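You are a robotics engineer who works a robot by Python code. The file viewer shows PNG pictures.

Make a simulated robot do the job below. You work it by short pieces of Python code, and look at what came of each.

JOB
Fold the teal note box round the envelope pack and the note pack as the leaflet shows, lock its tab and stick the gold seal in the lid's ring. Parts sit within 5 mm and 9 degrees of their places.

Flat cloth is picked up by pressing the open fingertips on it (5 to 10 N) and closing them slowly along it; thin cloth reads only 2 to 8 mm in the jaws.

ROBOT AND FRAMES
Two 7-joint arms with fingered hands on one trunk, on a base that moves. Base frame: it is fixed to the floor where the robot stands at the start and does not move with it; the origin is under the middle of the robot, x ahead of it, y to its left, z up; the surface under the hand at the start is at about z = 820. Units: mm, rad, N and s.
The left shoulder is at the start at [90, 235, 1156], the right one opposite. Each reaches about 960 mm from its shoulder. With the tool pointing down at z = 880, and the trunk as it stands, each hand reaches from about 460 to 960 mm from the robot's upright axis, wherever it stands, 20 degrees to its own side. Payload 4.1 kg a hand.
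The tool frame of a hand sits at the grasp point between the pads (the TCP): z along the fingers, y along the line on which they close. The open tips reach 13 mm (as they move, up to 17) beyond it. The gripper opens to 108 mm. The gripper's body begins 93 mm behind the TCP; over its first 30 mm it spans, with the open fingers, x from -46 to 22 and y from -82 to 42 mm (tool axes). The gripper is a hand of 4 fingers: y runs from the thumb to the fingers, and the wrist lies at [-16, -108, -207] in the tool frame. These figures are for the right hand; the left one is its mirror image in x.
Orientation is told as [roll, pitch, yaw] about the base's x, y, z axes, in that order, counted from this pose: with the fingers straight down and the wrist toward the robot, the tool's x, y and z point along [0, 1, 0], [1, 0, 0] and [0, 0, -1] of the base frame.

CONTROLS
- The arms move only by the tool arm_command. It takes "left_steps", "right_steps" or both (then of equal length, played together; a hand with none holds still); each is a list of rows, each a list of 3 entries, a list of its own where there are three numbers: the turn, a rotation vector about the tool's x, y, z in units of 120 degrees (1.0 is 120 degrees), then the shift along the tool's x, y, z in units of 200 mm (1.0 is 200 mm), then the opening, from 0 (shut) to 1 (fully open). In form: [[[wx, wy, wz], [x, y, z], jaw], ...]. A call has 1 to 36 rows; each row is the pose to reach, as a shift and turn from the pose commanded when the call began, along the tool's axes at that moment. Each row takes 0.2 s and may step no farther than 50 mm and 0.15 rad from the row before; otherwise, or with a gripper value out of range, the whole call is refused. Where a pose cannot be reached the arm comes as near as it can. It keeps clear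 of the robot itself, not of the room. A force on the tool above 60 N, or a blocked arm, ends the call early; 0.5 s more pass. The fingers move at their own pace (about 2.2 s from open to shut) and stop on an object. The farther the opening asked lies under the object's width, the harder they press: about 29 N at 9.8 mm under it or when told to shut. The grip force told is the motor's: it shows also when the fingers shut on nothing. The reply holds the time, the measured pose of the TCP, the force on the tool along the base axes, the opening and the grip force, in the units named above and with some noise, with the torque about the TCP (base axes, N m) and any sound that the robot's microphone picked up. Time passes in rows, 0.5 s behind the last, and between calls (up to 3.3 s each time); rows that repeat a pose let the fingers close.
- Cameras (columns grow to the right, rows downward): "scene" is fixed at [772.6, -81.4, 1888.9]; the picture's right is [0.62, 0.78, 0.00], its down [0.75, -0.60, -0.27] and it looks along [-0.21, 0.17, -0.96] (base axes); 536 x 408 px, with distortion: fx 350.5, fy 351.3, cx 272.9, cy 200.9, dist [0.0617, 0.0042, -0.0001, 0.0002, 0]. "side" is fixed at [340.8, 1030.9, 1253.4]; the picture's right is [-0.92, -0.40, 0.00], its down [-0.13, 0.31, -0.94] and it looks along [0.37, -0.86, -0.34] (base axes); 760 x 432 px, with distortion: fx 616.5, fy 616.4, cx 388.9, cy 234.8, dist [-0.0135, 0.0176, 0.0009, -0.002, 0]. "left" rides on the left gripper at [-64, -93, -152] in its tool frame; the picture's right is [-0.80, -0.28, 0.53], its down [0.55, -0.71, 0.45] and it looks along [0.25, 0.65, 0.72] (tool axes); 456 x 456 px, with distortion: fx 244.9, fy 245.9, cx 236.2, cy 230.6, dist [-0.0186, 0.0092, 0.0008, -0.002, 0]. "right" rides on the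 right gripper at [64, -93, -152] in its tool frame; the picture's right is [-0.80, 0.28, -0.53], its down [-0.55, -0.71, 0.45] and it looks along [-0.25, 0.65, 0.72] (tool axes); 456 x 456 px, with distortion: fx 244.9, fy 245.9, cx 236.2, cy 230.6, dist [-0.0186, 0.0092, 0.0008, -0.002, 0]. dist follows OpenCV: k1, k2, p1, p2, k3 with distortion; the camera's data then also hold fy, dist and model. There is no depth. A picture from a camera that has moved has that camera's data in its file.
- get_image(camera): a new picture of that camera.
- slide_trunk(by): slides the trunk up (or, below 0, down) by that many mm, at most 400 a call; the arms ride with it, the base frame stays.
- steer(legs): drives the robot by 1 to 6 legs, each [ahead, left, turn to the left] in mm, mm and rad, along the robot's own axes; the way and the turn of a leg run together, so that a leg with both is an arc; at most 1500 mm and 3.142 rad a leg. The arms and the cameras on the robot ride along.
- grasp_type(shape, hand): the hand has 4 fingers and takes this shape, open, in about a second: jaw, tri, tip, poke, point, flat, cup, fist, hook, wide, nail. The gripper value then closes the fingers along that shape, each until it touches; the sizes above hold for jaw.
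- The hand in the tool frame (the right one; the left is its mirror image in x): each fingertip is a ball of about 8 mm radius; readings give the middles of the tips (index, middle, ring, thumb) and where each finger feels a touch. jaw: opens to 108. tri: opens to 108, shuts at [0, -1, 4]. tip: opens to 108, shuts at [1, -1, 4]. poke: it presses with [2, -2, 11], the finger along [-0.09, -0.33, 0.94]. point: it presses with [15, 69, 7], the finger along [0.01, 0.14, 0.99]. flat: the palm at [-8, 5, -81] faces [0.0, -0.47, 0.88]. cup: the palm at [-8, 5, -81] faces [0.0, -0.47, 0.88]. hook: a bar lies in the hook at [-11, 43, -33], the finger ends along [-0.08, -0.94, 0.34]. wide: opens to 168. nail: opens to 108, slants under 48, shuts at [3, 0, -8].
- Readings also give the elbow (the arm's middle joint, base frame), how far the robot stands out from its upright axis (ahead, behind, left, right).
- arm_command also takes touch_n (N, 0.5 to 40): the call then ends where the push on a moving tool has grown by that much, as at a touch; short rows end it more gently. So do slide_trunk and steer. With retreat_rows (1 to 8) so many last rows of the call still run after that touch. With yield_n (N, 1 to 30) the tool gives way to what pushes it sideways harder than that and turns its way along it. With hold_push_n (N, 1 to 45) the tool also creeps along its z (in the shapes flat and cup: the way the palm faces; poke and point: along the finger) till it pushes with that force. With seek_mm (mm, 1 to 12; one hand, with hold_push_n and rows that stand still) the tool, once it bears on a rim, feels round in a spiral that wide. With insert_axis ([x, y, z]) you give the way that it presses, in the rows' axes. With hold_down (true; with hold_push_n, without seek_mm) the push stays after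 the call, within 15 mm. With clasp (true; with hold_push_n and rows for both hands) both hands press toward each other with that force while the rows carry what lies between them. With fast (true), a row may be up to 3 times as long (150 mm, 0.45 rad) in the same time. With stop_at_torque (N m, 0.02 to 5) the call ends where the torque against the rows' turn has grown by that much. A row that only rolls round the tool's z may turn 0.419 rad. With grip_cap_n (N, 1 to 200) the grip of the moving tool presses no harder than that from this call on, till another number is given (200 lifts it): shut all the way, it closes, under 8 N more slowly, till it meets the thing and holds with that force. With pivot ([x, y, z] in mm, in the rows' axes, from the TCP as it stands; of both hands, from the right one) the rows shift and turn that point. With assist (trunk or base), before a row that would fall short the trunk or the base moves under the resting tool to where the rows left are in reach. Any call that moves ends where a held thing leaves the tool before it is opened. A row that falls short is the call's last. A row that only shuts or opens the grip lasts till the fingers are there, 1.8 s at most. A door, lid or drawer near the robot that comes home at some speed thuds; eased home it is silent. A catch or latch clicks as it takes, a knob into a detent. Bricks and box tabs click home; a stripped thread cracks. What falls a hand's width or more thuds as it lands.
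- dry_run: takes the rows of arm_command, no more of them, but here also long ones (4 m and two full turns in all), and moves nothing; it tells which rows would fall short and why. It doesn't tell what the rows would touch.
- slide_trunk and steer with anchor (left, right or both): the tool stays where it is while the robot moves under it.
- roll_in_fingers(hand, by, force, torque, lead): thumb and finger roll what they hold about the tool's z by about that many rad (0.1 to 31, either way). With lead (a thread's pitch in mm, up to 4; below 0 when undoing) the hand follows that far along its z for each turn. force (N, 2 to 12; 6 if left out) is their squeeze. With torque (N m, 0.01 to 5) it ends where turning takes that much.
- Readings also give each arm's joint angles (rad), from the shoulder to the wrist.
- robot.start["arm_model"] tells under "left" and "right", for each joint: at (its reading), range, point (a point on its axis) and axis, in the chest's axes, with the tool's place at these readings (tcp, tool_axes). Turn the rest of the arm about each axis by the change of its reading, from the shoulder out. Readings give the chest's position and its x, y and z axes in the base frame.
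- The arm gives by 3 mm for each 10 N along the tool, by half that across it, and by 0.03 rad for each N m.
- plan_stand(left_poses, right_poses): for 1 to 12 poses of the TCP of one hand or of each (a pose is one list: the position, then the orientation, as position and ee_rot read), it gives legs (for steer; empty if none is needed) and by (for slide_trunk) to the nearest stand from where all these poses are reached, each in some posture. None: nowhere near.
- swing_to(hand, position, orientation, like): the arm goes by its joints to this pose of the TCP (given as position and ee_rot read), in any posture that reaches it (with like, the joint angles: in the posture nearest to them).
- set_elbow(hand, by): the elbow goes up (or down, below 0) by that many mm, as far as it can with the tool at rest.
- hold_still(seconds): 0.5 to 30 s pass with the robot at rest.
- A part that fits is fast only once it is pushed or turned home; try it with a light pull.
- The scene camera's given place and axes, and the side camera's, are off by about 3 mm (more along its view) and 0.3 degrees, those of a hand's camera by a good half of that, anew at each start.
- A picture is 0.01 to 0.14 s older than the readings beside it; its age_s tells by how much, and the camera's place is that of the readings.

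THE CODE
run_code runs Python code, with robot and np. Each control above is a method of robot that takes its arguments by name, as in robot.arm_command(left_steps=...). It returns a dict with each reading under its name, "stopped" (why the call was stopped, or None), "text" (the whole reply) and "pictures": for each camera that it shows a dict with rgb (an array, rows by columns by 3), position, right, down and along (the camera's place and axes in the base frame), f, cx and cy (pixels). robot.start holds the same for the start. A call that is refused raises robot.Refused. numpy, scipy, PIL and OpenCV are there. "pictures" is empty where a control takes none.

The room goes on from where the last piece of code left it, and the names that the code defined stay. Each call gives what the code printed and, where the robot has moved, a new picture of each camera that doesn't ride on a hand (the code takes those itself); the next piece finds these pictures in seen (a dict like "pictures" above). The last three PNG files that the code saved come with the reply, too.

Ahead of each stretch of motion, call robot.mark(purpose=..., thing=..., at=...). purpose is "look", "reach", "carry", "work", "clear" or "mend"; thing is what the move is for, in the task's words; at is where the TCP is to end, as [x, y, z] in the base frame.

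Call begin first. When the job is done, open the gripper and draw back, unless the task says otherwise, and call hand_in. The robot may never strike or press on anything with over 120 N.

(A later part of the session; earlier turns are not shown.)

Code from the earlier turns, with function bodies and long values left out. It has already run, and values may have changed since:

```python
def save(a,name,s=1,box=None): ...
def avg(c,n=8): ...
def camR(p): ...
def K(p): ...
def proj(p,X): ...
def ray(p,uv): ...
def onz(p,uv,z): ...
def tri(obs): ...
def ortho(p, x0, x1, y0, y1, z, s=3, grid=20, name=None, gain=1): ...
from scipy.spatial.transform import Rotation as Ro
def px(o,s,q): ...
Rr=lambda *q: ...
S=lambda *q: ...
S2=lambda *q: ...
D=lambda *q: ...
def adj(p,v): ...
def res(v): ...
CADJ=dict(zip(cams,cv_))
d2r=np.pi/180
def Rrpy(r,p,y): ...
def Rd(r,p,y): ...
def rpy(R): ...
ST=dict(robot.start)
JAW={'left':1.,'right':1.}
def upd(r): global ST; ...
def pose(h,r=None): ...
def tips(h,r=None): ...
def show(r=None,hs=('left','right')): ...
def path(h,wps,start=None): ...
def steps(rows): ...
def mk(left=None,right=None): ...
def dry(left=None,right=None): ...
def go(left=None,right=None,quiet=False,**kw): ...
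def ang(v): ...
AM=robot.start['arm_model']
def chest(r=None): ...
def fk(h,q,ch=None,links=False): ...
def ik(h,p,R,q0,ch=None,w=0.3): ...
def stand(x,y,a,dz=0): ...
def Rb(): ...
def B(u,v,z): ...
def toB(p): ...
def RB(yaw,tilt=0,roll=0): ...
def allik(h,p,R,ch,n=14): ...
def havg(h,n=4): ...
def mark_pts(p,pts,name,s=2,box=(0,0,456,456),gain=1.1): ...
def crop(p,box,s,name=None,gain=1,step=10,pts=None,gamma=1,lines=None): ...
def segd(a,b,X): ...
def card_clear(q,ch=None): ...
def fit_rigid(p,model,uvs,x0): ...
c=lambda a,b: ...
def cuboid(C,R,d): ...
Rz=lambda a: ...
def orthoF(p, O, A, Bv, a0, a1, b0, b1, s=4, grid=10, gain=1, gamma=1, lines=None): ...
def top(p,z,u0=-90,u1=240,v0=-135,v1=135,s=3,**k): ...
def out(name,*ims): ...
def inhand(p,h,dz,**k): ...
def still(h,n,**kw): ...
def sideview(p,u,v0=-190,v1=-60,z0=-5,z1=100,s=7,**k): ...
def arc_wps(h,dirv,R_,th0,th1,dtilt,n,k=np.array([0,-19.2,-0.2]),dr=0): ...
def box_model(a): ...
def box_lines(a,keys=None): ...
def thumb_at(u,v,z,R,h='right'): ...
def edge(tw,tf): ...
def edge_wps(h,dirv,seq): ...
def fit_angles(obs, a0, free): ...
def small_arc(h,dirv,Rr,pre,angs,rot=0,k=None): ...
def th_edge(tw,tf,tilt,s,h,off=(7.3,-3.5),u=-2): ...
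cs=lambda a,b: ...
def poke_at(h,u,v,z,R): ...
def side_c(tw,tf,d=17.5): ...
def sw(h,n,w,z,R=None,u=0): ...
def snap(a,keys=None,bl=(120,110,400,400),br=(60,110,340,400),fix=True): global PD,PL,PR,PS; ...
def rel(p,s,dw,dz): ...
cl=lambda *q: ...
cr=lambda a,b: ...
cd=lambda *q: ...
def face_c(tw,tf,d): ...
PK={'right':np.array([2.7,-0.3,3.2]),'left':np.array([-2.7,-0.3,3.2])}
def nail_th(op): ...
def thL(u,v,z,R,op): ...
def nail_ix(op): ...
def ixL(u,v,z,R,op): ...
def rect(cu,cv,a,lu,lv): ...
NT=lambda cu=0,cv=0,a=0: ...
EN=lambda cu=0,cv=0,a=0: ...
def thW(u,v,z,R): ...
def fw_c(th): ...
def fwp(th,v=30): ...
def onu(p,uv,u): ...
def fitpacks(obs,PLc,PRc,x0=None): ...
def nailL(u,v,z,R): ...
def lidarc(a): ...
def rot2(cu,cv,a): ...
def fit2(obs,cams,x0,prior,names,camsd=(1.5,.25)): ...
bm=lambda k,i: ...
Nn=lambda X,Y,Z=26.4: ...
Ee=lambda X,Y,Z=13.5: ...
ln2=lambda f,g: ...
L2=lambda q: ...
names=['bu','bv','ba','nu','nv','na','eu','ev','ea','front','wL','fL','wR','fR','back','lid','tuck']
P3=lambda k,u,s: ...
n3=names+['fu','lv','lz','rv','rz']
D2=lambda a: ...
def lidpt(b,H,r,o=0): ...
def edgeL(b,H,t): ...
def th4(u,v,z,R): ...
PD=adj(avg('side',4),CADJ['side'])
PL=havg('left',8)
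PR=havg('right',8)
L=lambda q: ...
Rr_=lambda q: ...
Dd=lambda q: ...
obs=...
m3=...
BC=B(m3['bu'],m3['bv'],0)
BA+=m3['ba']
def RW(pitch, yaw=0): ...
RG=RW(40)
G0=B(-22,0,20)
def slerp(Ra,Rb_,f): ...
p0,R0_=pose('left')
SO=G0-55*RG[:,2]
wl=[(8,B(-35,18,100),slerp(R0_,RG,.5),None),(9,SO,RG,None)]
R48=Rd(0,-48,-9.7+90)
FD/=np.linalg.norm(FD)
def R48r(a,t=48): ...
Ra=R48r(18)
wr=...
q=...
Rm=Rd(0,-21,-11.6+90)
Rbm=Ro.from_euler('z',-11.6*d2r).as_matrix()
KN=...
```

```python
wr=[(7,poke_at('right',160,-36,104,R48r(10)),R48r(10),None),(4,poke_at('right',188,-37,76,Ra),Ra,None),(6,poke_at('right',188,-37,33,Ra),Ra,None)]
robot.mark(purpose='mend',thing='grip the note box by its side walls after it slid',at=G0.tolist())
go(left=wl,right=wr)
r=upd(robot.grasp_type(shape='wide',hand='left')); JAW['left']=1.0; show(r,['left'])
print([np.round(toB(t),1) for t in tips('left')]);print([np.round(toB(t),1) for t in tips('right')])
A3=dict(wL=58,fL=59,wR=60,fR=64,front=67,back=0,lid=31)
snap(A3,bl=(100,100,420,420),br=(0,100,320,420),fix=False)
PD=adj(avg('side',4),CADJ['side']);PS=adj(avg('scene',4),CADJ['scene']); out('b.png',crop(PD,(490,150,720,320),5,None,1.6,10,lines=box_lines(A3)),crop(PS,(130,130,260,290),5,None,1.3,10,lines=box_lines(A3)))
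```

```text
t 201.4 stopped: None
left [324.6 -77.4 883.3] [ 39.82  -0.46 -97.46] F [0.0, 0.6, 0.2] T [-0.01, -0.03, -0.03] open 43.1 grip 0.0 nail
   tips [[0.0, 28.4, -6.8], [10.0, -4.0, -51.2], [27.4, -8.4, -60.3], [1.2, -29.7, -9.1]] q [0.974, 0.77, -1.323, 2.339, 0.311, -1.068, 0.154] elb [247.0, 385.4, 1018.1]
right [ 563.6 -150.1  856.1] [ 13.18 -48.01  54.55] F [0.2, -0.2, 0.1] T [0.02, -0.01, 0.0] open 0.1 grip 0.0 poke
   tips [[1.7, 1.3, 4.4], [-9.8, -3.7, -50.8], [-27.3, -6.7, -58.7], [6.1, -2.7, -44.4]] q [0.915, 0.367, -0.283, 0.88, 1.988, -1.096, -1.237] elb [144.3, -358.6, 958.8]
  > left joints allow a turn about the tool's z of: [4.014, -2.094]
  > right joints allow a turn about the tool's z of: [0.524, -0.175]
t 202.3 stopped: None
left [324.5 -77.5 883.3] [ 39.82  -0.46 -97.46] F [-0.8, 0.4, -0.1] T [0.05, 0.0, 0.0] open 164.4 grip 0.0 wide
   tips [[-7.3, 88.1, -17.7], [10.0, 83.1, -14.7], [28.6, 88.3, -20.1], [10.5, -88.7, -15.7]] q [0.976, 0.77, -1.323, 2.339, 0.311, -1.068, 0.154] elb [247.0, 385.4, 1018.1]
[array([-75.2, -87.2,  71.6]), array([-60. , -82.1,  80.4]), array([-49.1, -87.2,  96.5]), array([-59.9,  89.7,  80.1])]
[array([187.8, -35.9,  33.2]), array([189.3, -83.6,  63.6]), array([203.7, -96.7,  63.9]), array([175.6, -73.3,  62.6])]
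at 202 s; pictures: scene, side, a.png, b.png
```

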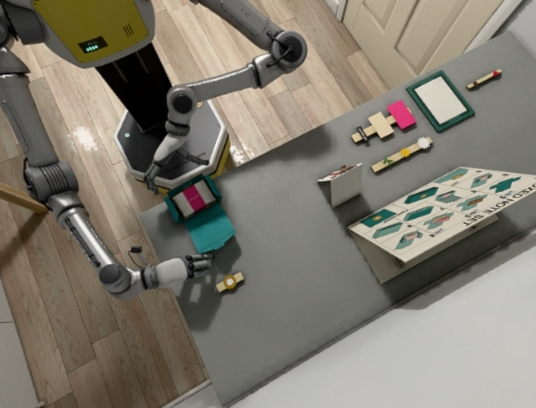

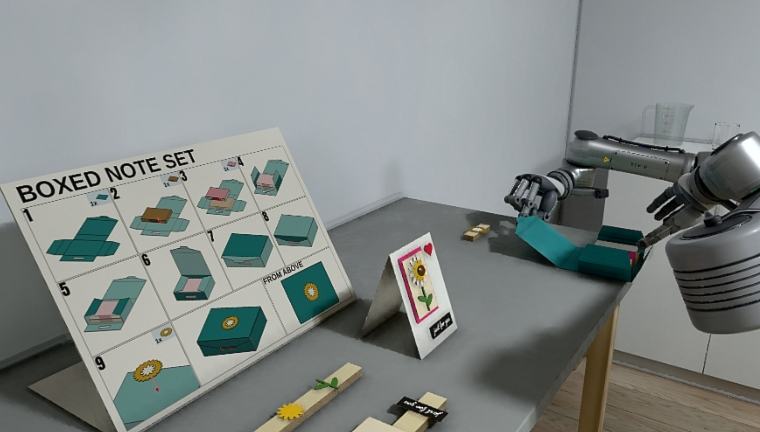

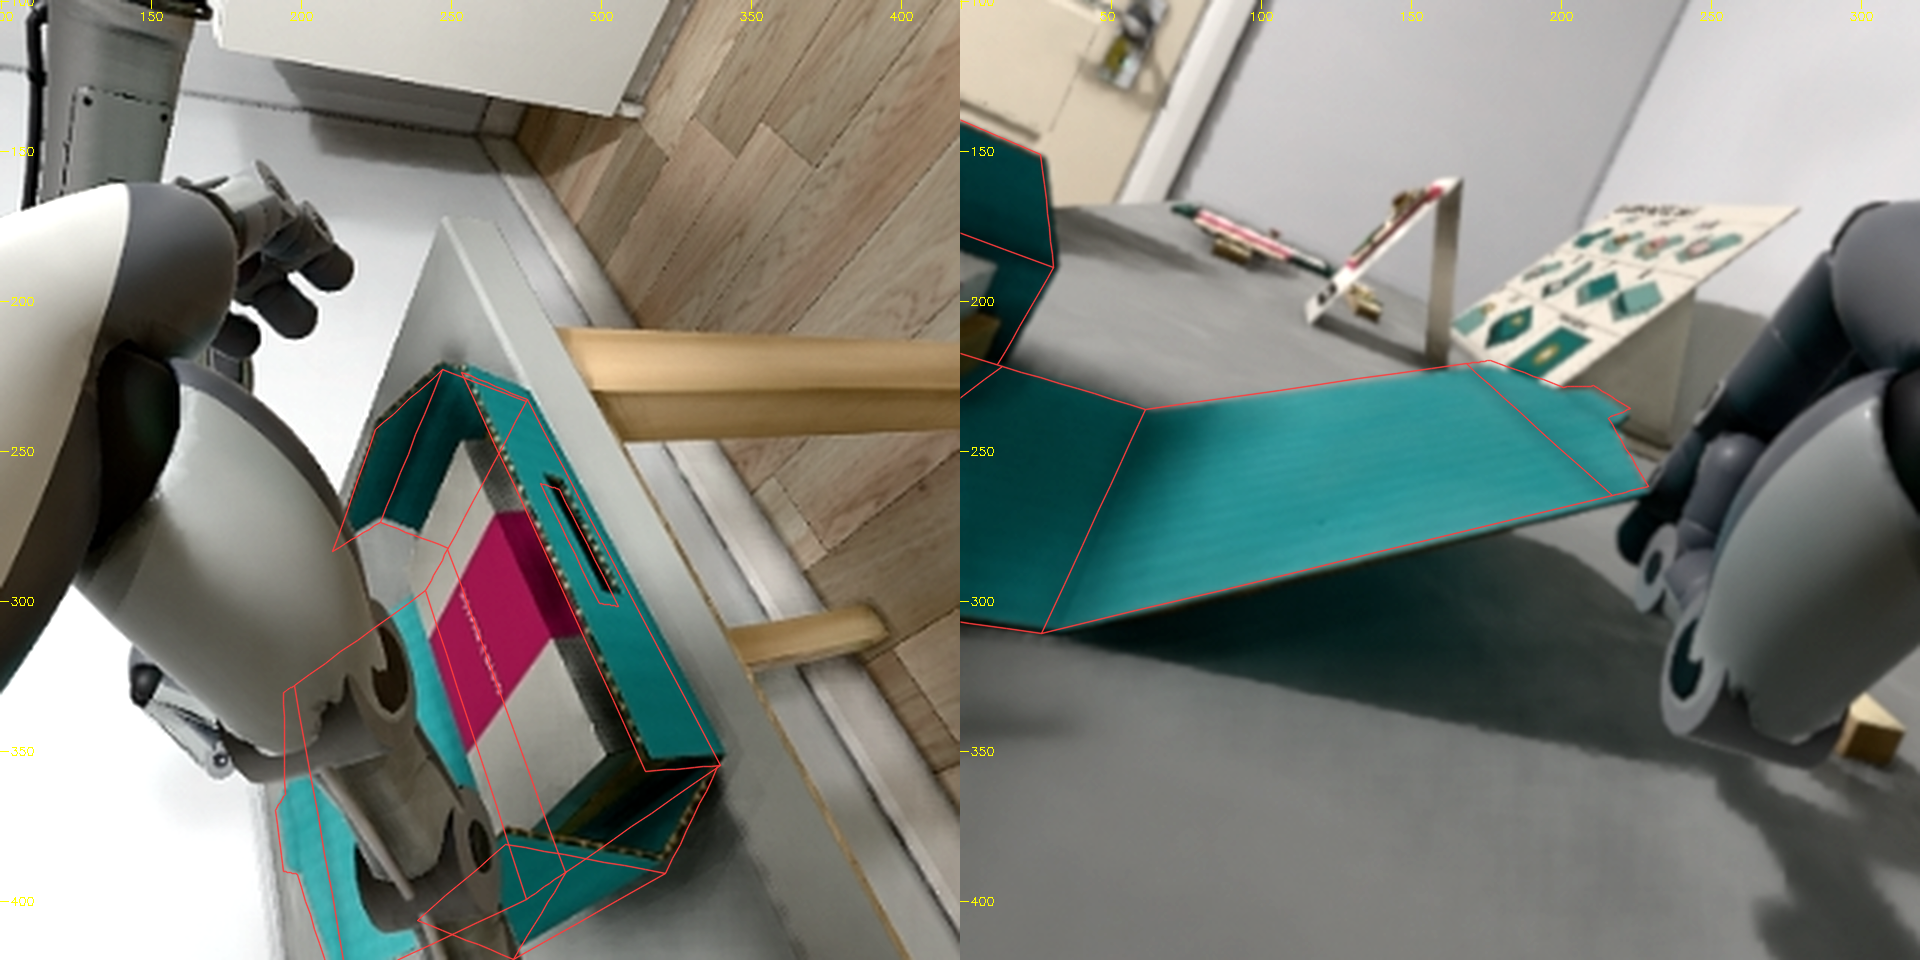

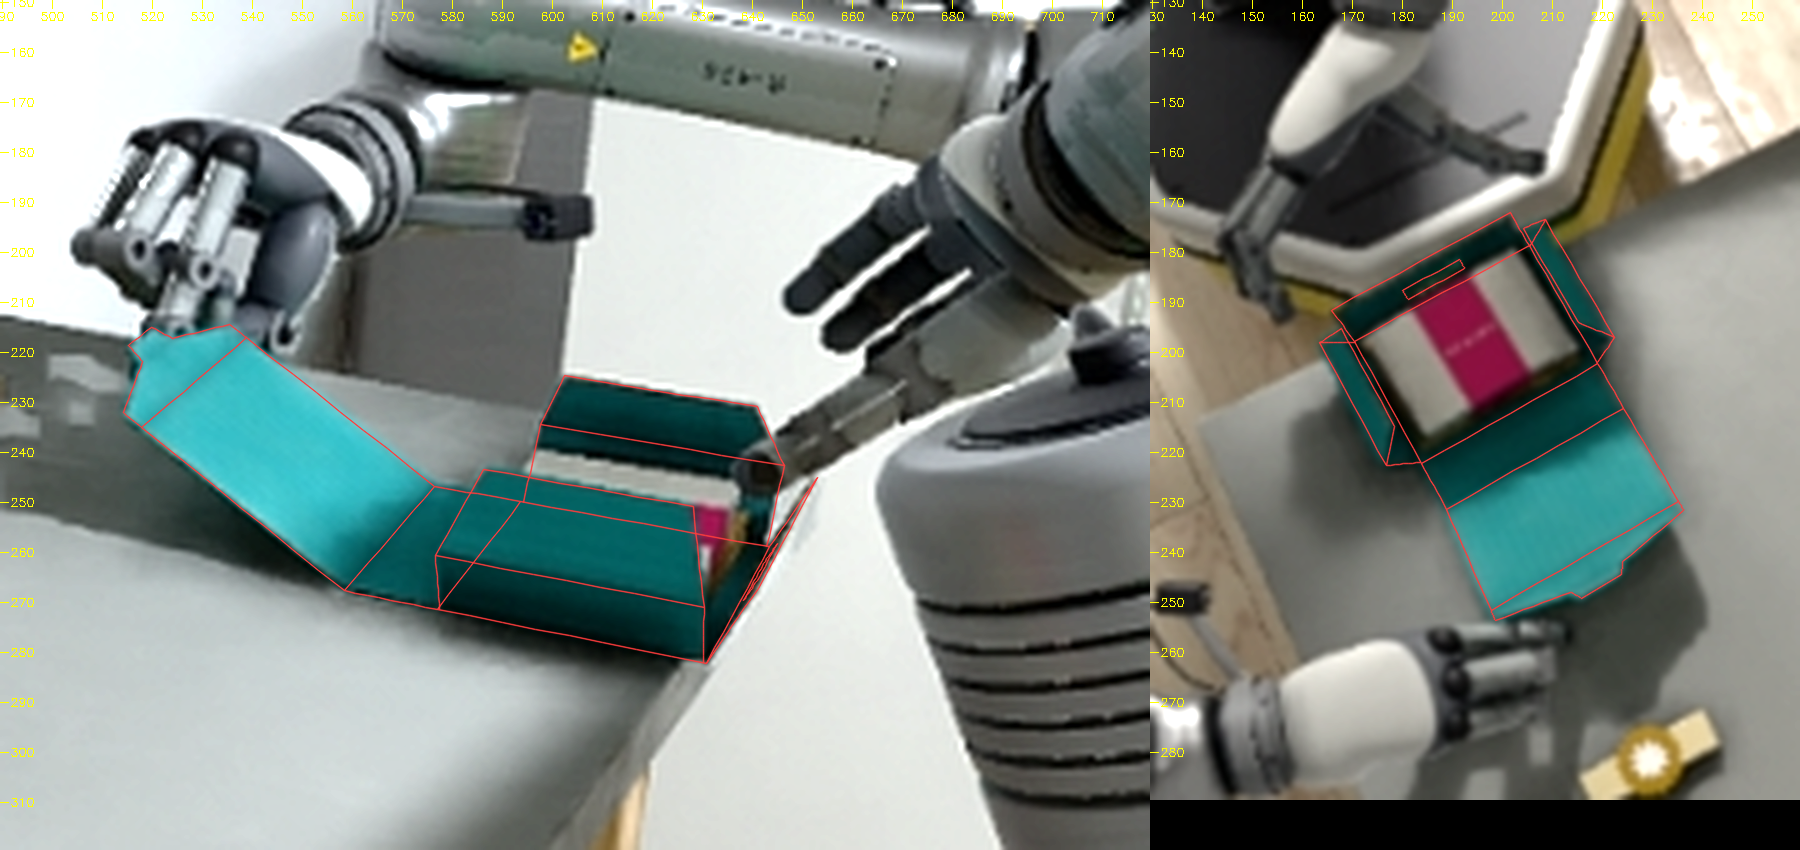

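```python
G1=B(-15,-2.5,12)
robot.mark(purpose='reach',thing='side walls of the note box',at=G1.tolist())
go(left=[(7,G1,RG,None)],touch_n=4)
print([np.round(toB(t),1) for t in tips('left')])
PL=havg('left',4);PD=adj(avg('side',4),CADJ['side']);PS=adj(avg('scene',4),CADJ['scene']);PR=havg('right',4)
out('a.png',crop(PL,(130,100,420,420),3,None,1.3,50,lines=box_lines(A3)),crop(PR,(0,0,260,320),3,None,1.6,50,lines=box_lines(A3)))
out('b.png',crop(PD,(540,170,700,310),6,None,1.6,10,lines=box_lines(A3)),crop(PS,(140,140,250,270),6,None,1.3,10,lines=box_lines(A3)))
```

```text
t 206.3 stopped: None
left [366.8 -88.8 834.5] [ 40.05   0.   -97.35] F [-0.5, 0.0, 2.7] T [0.12, -0.02, 0.02] open 168.0 grip 0.1 wide
   tips [[-7.5, 90.2, -19.1], [9.5, 91.6, -18.6], [28.3, 91.6, -23.5], [11.0, -90.4, -17.1]] q [0.948, 0.733, -1.353, 2.15, 0.284, -0.922, 0.106] elb [244.6, 373.0, 995.1]
  > left_touch: [-, -, -, [4.7, -85.3, -13.7]]
  > right_touch: [-, -, -, [10.7, -11.2, -38.1]]
  > left joints allow a turn about the tool's z of: [3.84, -1.92]
[array([-32.7, -95.2,  23. ]), array([-19.4, -96.6,  33.6]), array([ -8.1, -96.6,  49.4]), array([-17.3,  85.4,  33.4])]
at 206 s; pictures: scene, side, a.png, b.png
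```

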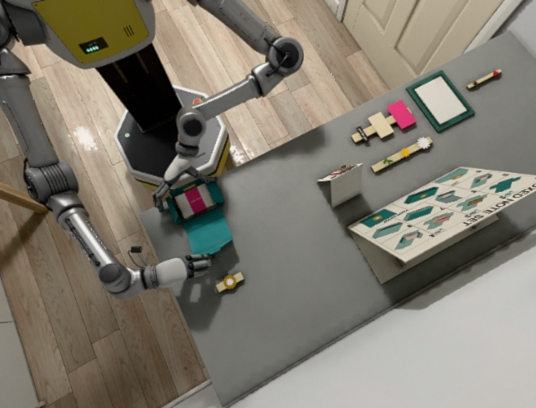

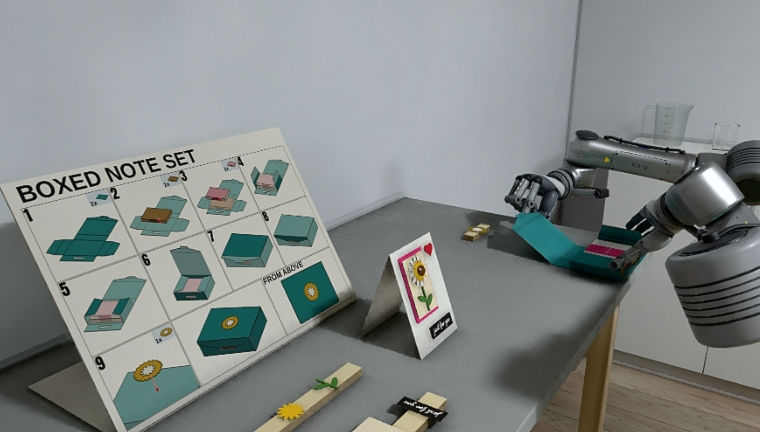

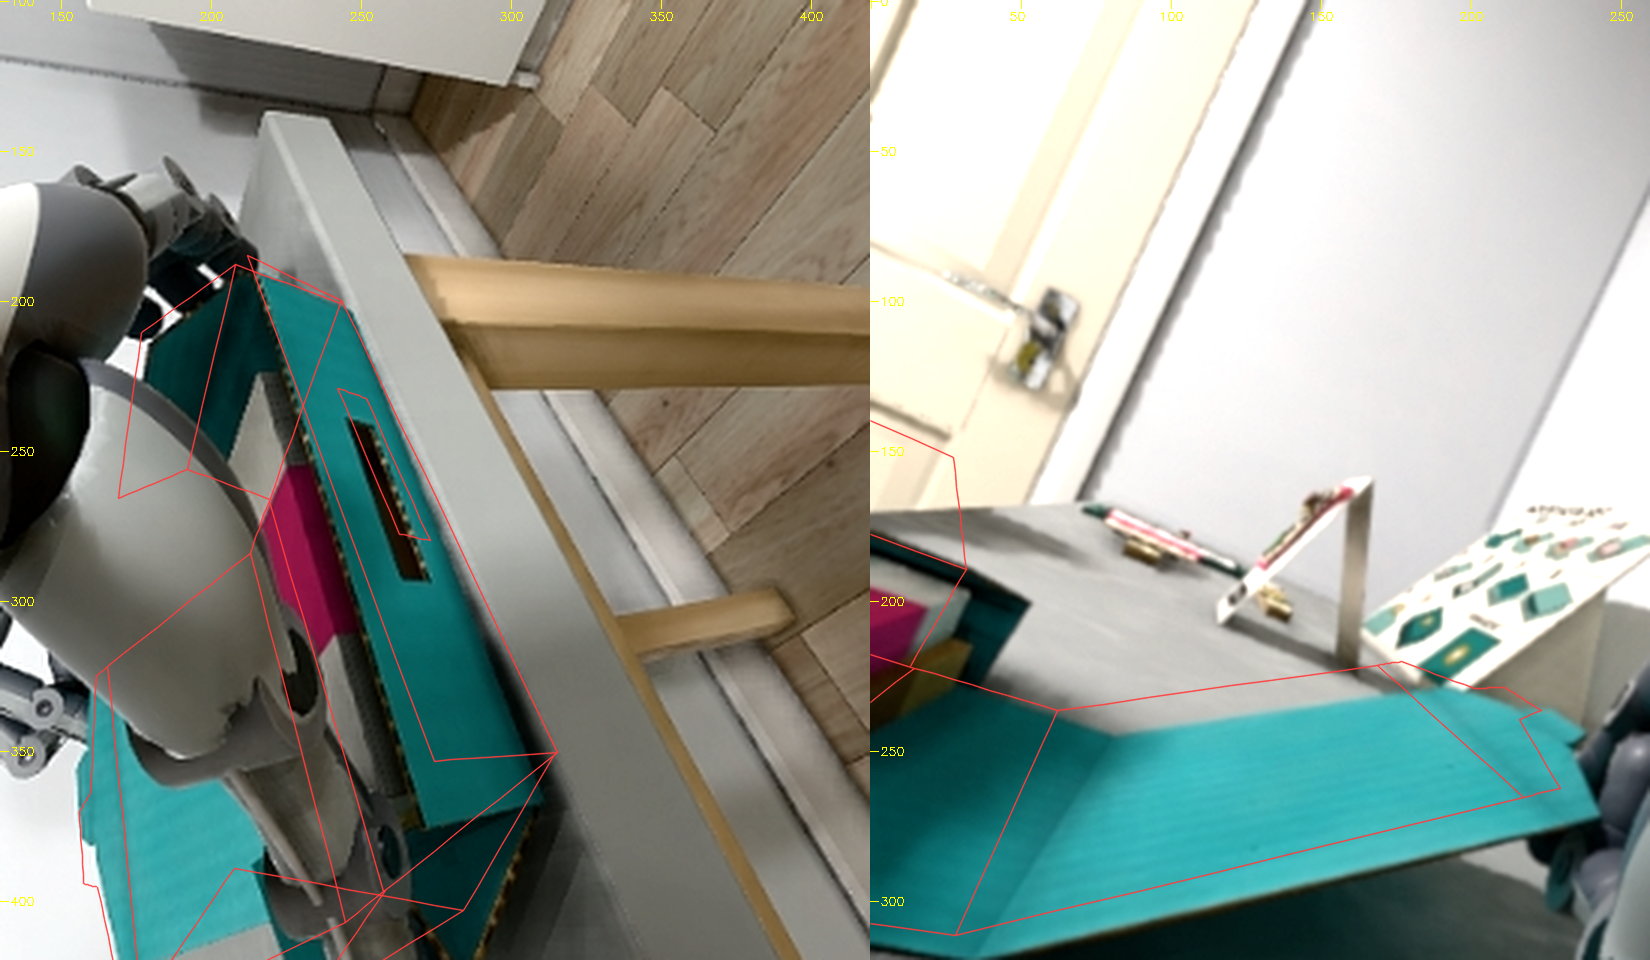

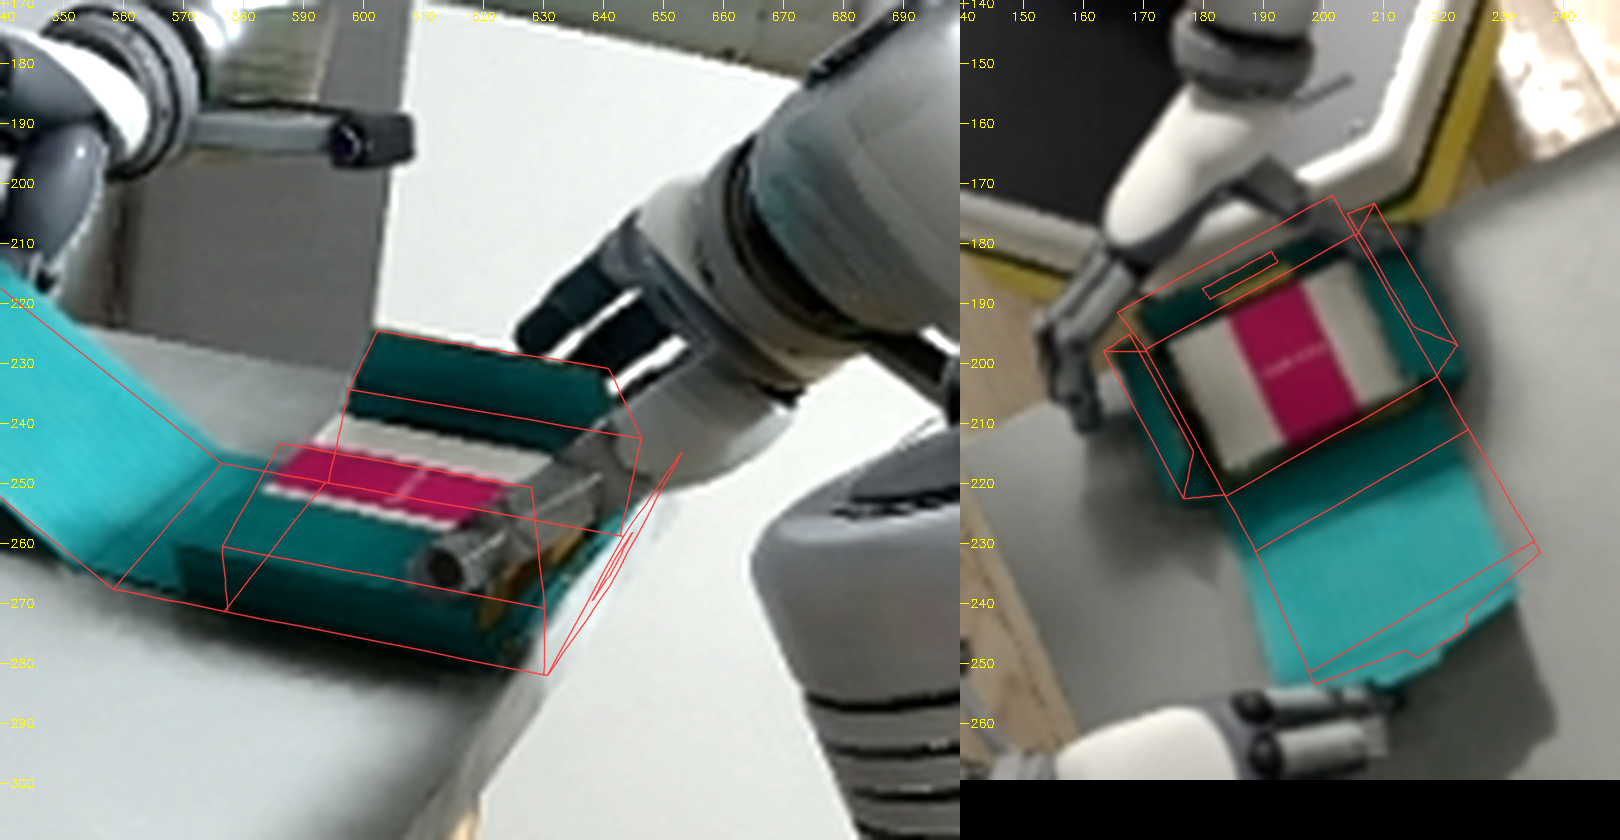

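```python
PL=havg('left',8);PD=adj(avg('side',8),CADJ['side']);PR=havg('right',8)
out('a.png',crop(PL,(160,170,340,430),5,None,1.8,0,gamma=.8),crop(PR,(0,140,130,330),6,None,2.2,0,gamma=.8))
out('b.png',crop(PD,(500,200,680,295),10,None,1.8,0))
```

```text
at 206 s; pictures: a.png, b.png
```

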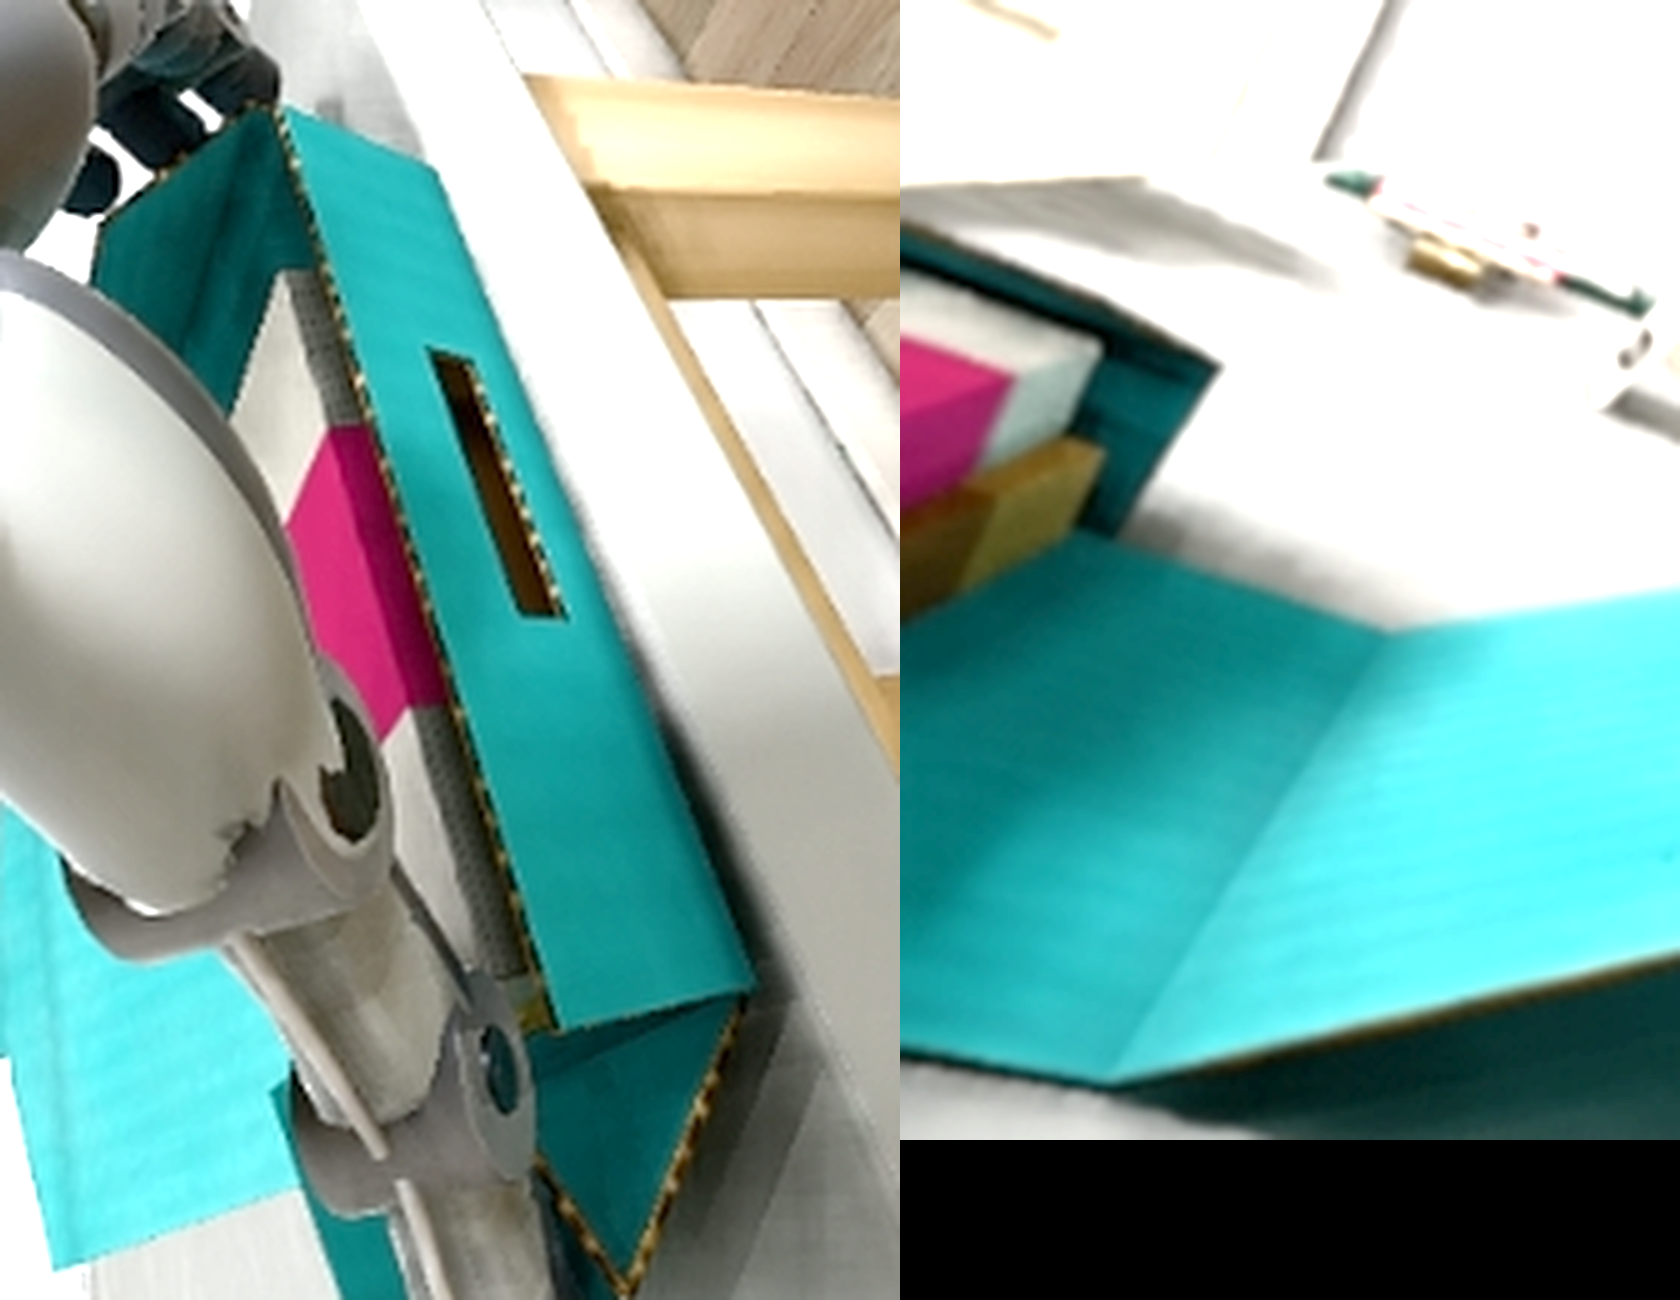

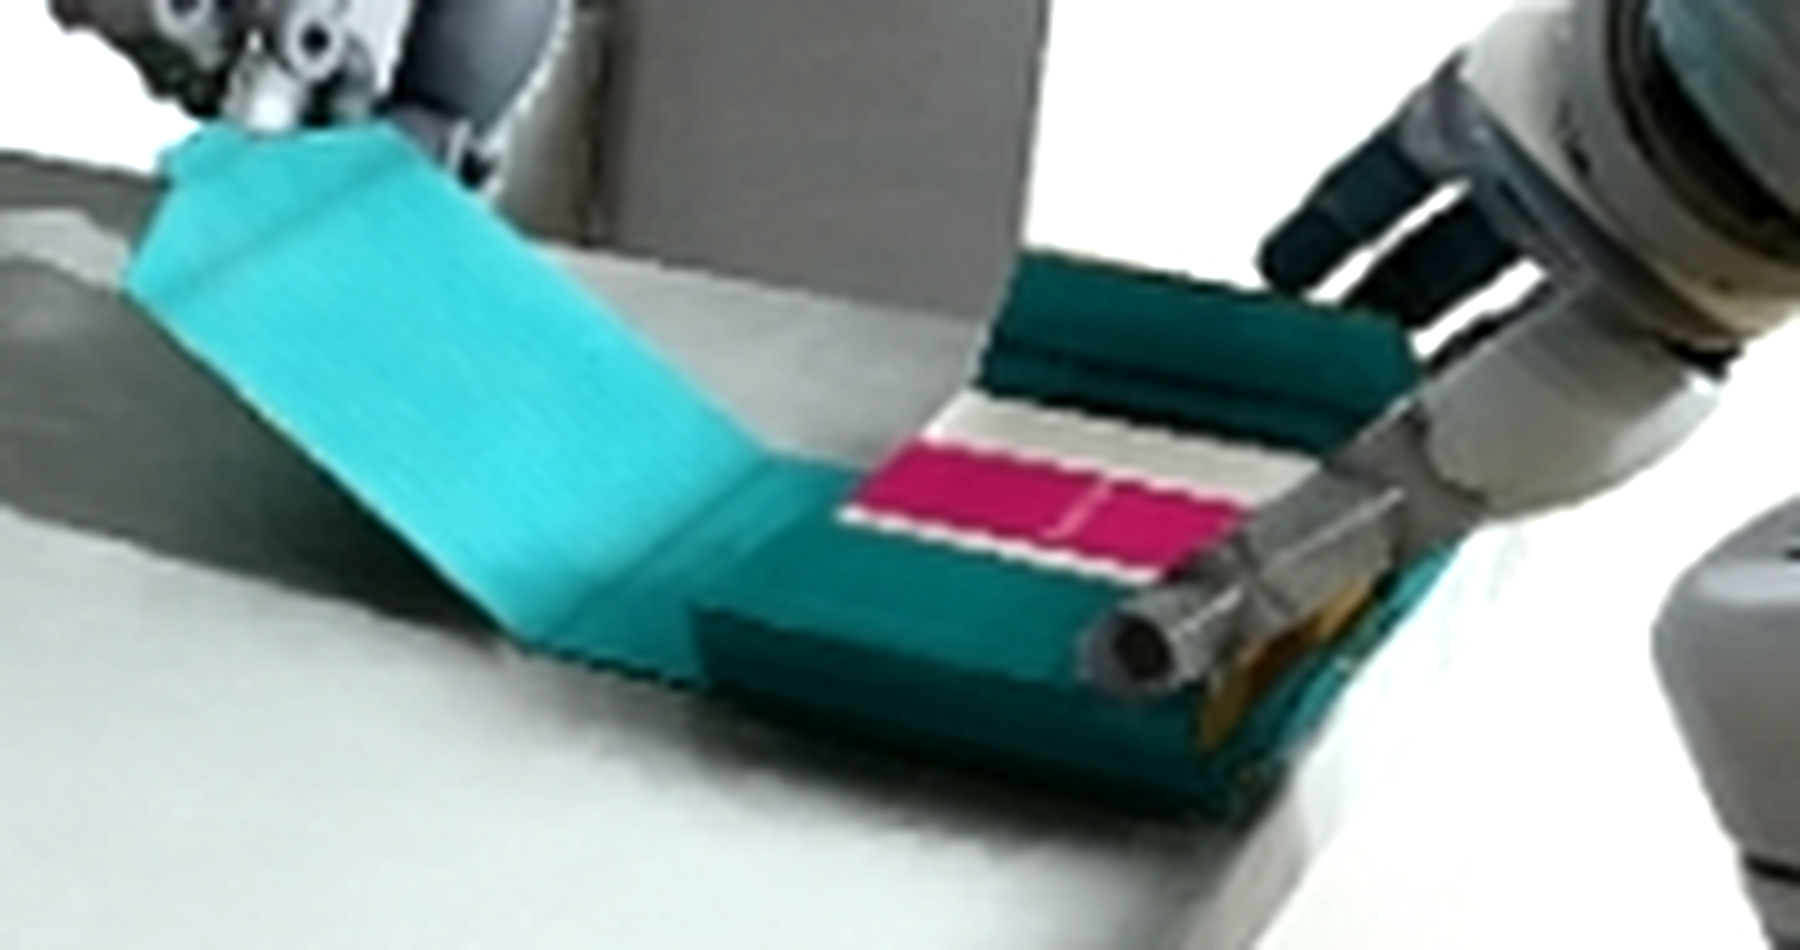

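```python
L=lambda q:px((160,170),5,q); Rr_=lambda q:px((0,140),6,(q[0]-900,q[1])); Dd=lambda q:px((500,200),10,q)
sl=lambda i:(lambda m: box_model(m)['slot'][i]+.65*np.array([-np.sin(m['front']*d2r),0,-np.cos(m['front']*d2r)]))
obs=[('L',L((283,110)),bm('front',2)),('L',L((553,1032)),bm('front',1)),('L',L((752,988)),bm('front',0)),('L',L((432,168)),bm('front',3)),('L',L((428,348)),sl(2)),('L',L((520,620)),sl(1)),('L',L((567,617)),sl(0)),('L',L((473,358)),sl(3)),('L',L((627,1297)),bm('wL',2)),('L',L((540,1165)),ln2(bm('fL',2),bm('fL',3))),('L',L((258,105)),bm('wR',2)),('L',L((103,225)),bm('fR',2)),('L',L((52,1272)),bm('tuck',1)),
('L',L((282,270)),Nn(-37.25,-52.3)),('L',L((330,427)),Nn(-37.25,-20.9)),('L',L((407,708)),Nn(-37.25,20.9)),('L',L((522,975)),Nn(-37.25,52.3,13.5)),('L',L((232,415)),ln2(Nn(-37.25,-52.3),Nn(37.25,-52.3))),
('R',Rr_((1223,367)),bm('wL',1)),('R',Rr_((1115,540)),bm('wL',0)),('R',Rr_((1097,297)),bm('fL',1)),('R',Rr_((900,222)),ln2(bm('fL',1),bm('fL',2))),('R',Rr_((1393,632)),bm('back',1)),('R',Rr_((1110,1083)),bm('back',2)),('R',Rr_((1103,347)),Nn(37.25,52.3)),('R',Rr_((1014,375)),Nn(37.25,20.9)),('R',Rr_((1107,455)),Ee(38.5,55.5)),('R',Rr_((1680,955)),ln2(bm('lid',2),bm('lid',3))),('R',Rr_((1680,590)),ln2(bm('lid',0),bm('lid',1))),
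('D',Dd((690,605)),bm('wL',1)),('D',Dd((530,645)),bm('back',1)),('D',Dd((770,455)),bm('back',2)),('D',Dd((120,280)),bm('tuck',1)),('D',Dd((385,122)),bm('tuck',6)),('D',Dd((1020,248)),bm('fR',1)),('D',Dd((1395,315)),bm('fR',2)),('D',Dd((835,518)),ln2(bm('fL',1),bm('fL',2))),('D',Dd((972,390)),Nn(37.25,-52.3))]
m3=fit2(obs,{'L':PL,'R':PR,'D':PD},np.array([10,0,-6,0.8,3.7,2,1.2,0,0,68,55,110,60,62,0,33,0.]),np.array([19,9,9,4,4,4,3,3,3,3,15,19,4,9,3,10,5.]),names)
print(np.round(box_model(m3)['fL'],1))
BC=B(m3['bu'],m3['bv'],0); BA+=m3['ba']; print(BC,BA,'orig',toB([437.7,-92.5,821.3]))
print([np.round(toB(t),1) for t in tips('left')],np.round(toB(pose('left')[0]),1));print([np.round(toB(t),1) for t in tips('right')])
```

```text
cams [ 0.8 -0.7  0.7 -0.2 -0.   0.2 -1.6 -0.  -0.7  0.1  0.1  0.   0.   0.1 -0.1  0.  -0.   0. ]
{'bu': (8.0, 1.2), 'bv': (-0.1, 1.3), 'ba': (-5.5, 0.2), 'nu': (0.4, 0.4), 'nv': (2.6, 0.5), 'na': (0.9, 0.5), 'eu': (2.2, 2.1), 'ev': (-0.5, 2.0), 'ea': (-1.3, 2.3), 'front': (66.4, 0.8), 'wL': (49.2, 0.6), 'fL': (115.1, 0.8), 'wR': (59.0, 1.3), 'fR': (66.7, 1.5), 'back': (0.4, 0.9), 'lid': (30.5, 1.2), 'tuck': (2.3, 5.1)}
[[-0.8, -1.2], [0.2, 0.0], [-1.0, 0.3], [0.3, 1.1], [-0.4, -0.2], [-0.5, -0.6], [-0.0, 1.2], [-0.3, 0.7], [-0.1, -0.0], [0.1, 0.0], [-0.0, -0.4], [-0.1, 0.4], [0.0, 0.2], [0.6, -0.8], [0.1, 0.5], [0.3, 0.1], [13.0, -3.2], [0.2, 0.0], [0.3, 0.1], [-0.4, 0.3], [0.2, -0.1], [-0.0, 0.0], [-0.8, -0.6], [-0.2, 0.3], [0.4, 0.0], [0.3, 0.2], [0.0, -0.1], [-0.1, 0.0], [0.5, 0.0], [-0.6, -0.2], [0.1, 0.2], [0.4, -0.1], [-0.6, 0.2], [-0.3, -0.1], [0.3, -0.3], [0.5, 0.2], [-0.3, 0.0], [-0.1, 0.1]]
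[[ 45.   82.6  24.1]
 [ 35.   51.   33. ]
 [-35.   51.   33. ]
 [-45.   82.6  24.1]]
[389.86 -86.84 821.3 ] -12.821063396552365 orig [47.9  5.1  0. ]
[array([-31.4, -98.5,  23. ]), array([-18. , -98.7,  33.6]), array([ -6.8, -97.6,  49.4]), array([-33.2,  82.7,  33.4])] [-22.1  -7.   13.2]
[array([182.8, -18.3,  33.9]), array([188.8, -65.7,  64.3]), array([204.4, -77.3,  64.6]), array([174.2, -56.7,  63.3])]
at 206 s; pictures: none, as the robot has not moved
```

```python
A4={k:m3[k] for k in ('front','wL','fL','wR','fR','back','lid')}
PS=adj(avg('scene',10),CADJ['scene']); ti=tips('left')
out('a.png',crop(PL,(215,330,325,456),8,None,1.8,0,gamma=.8,lines=box_lines(A4),pts=ti),crop(PS,(145,155,235,235),11,None,1.8,0,gamma=.8,lines=box_lines(A4),pts=ti))
out('b.png',crop(PD,(590,215,680,290),14,None,2.0,0,gamma=.8,lines=box_lines(A4),pts=ti))
```

```text
at 206 s; pictures: a.png, b.png
```

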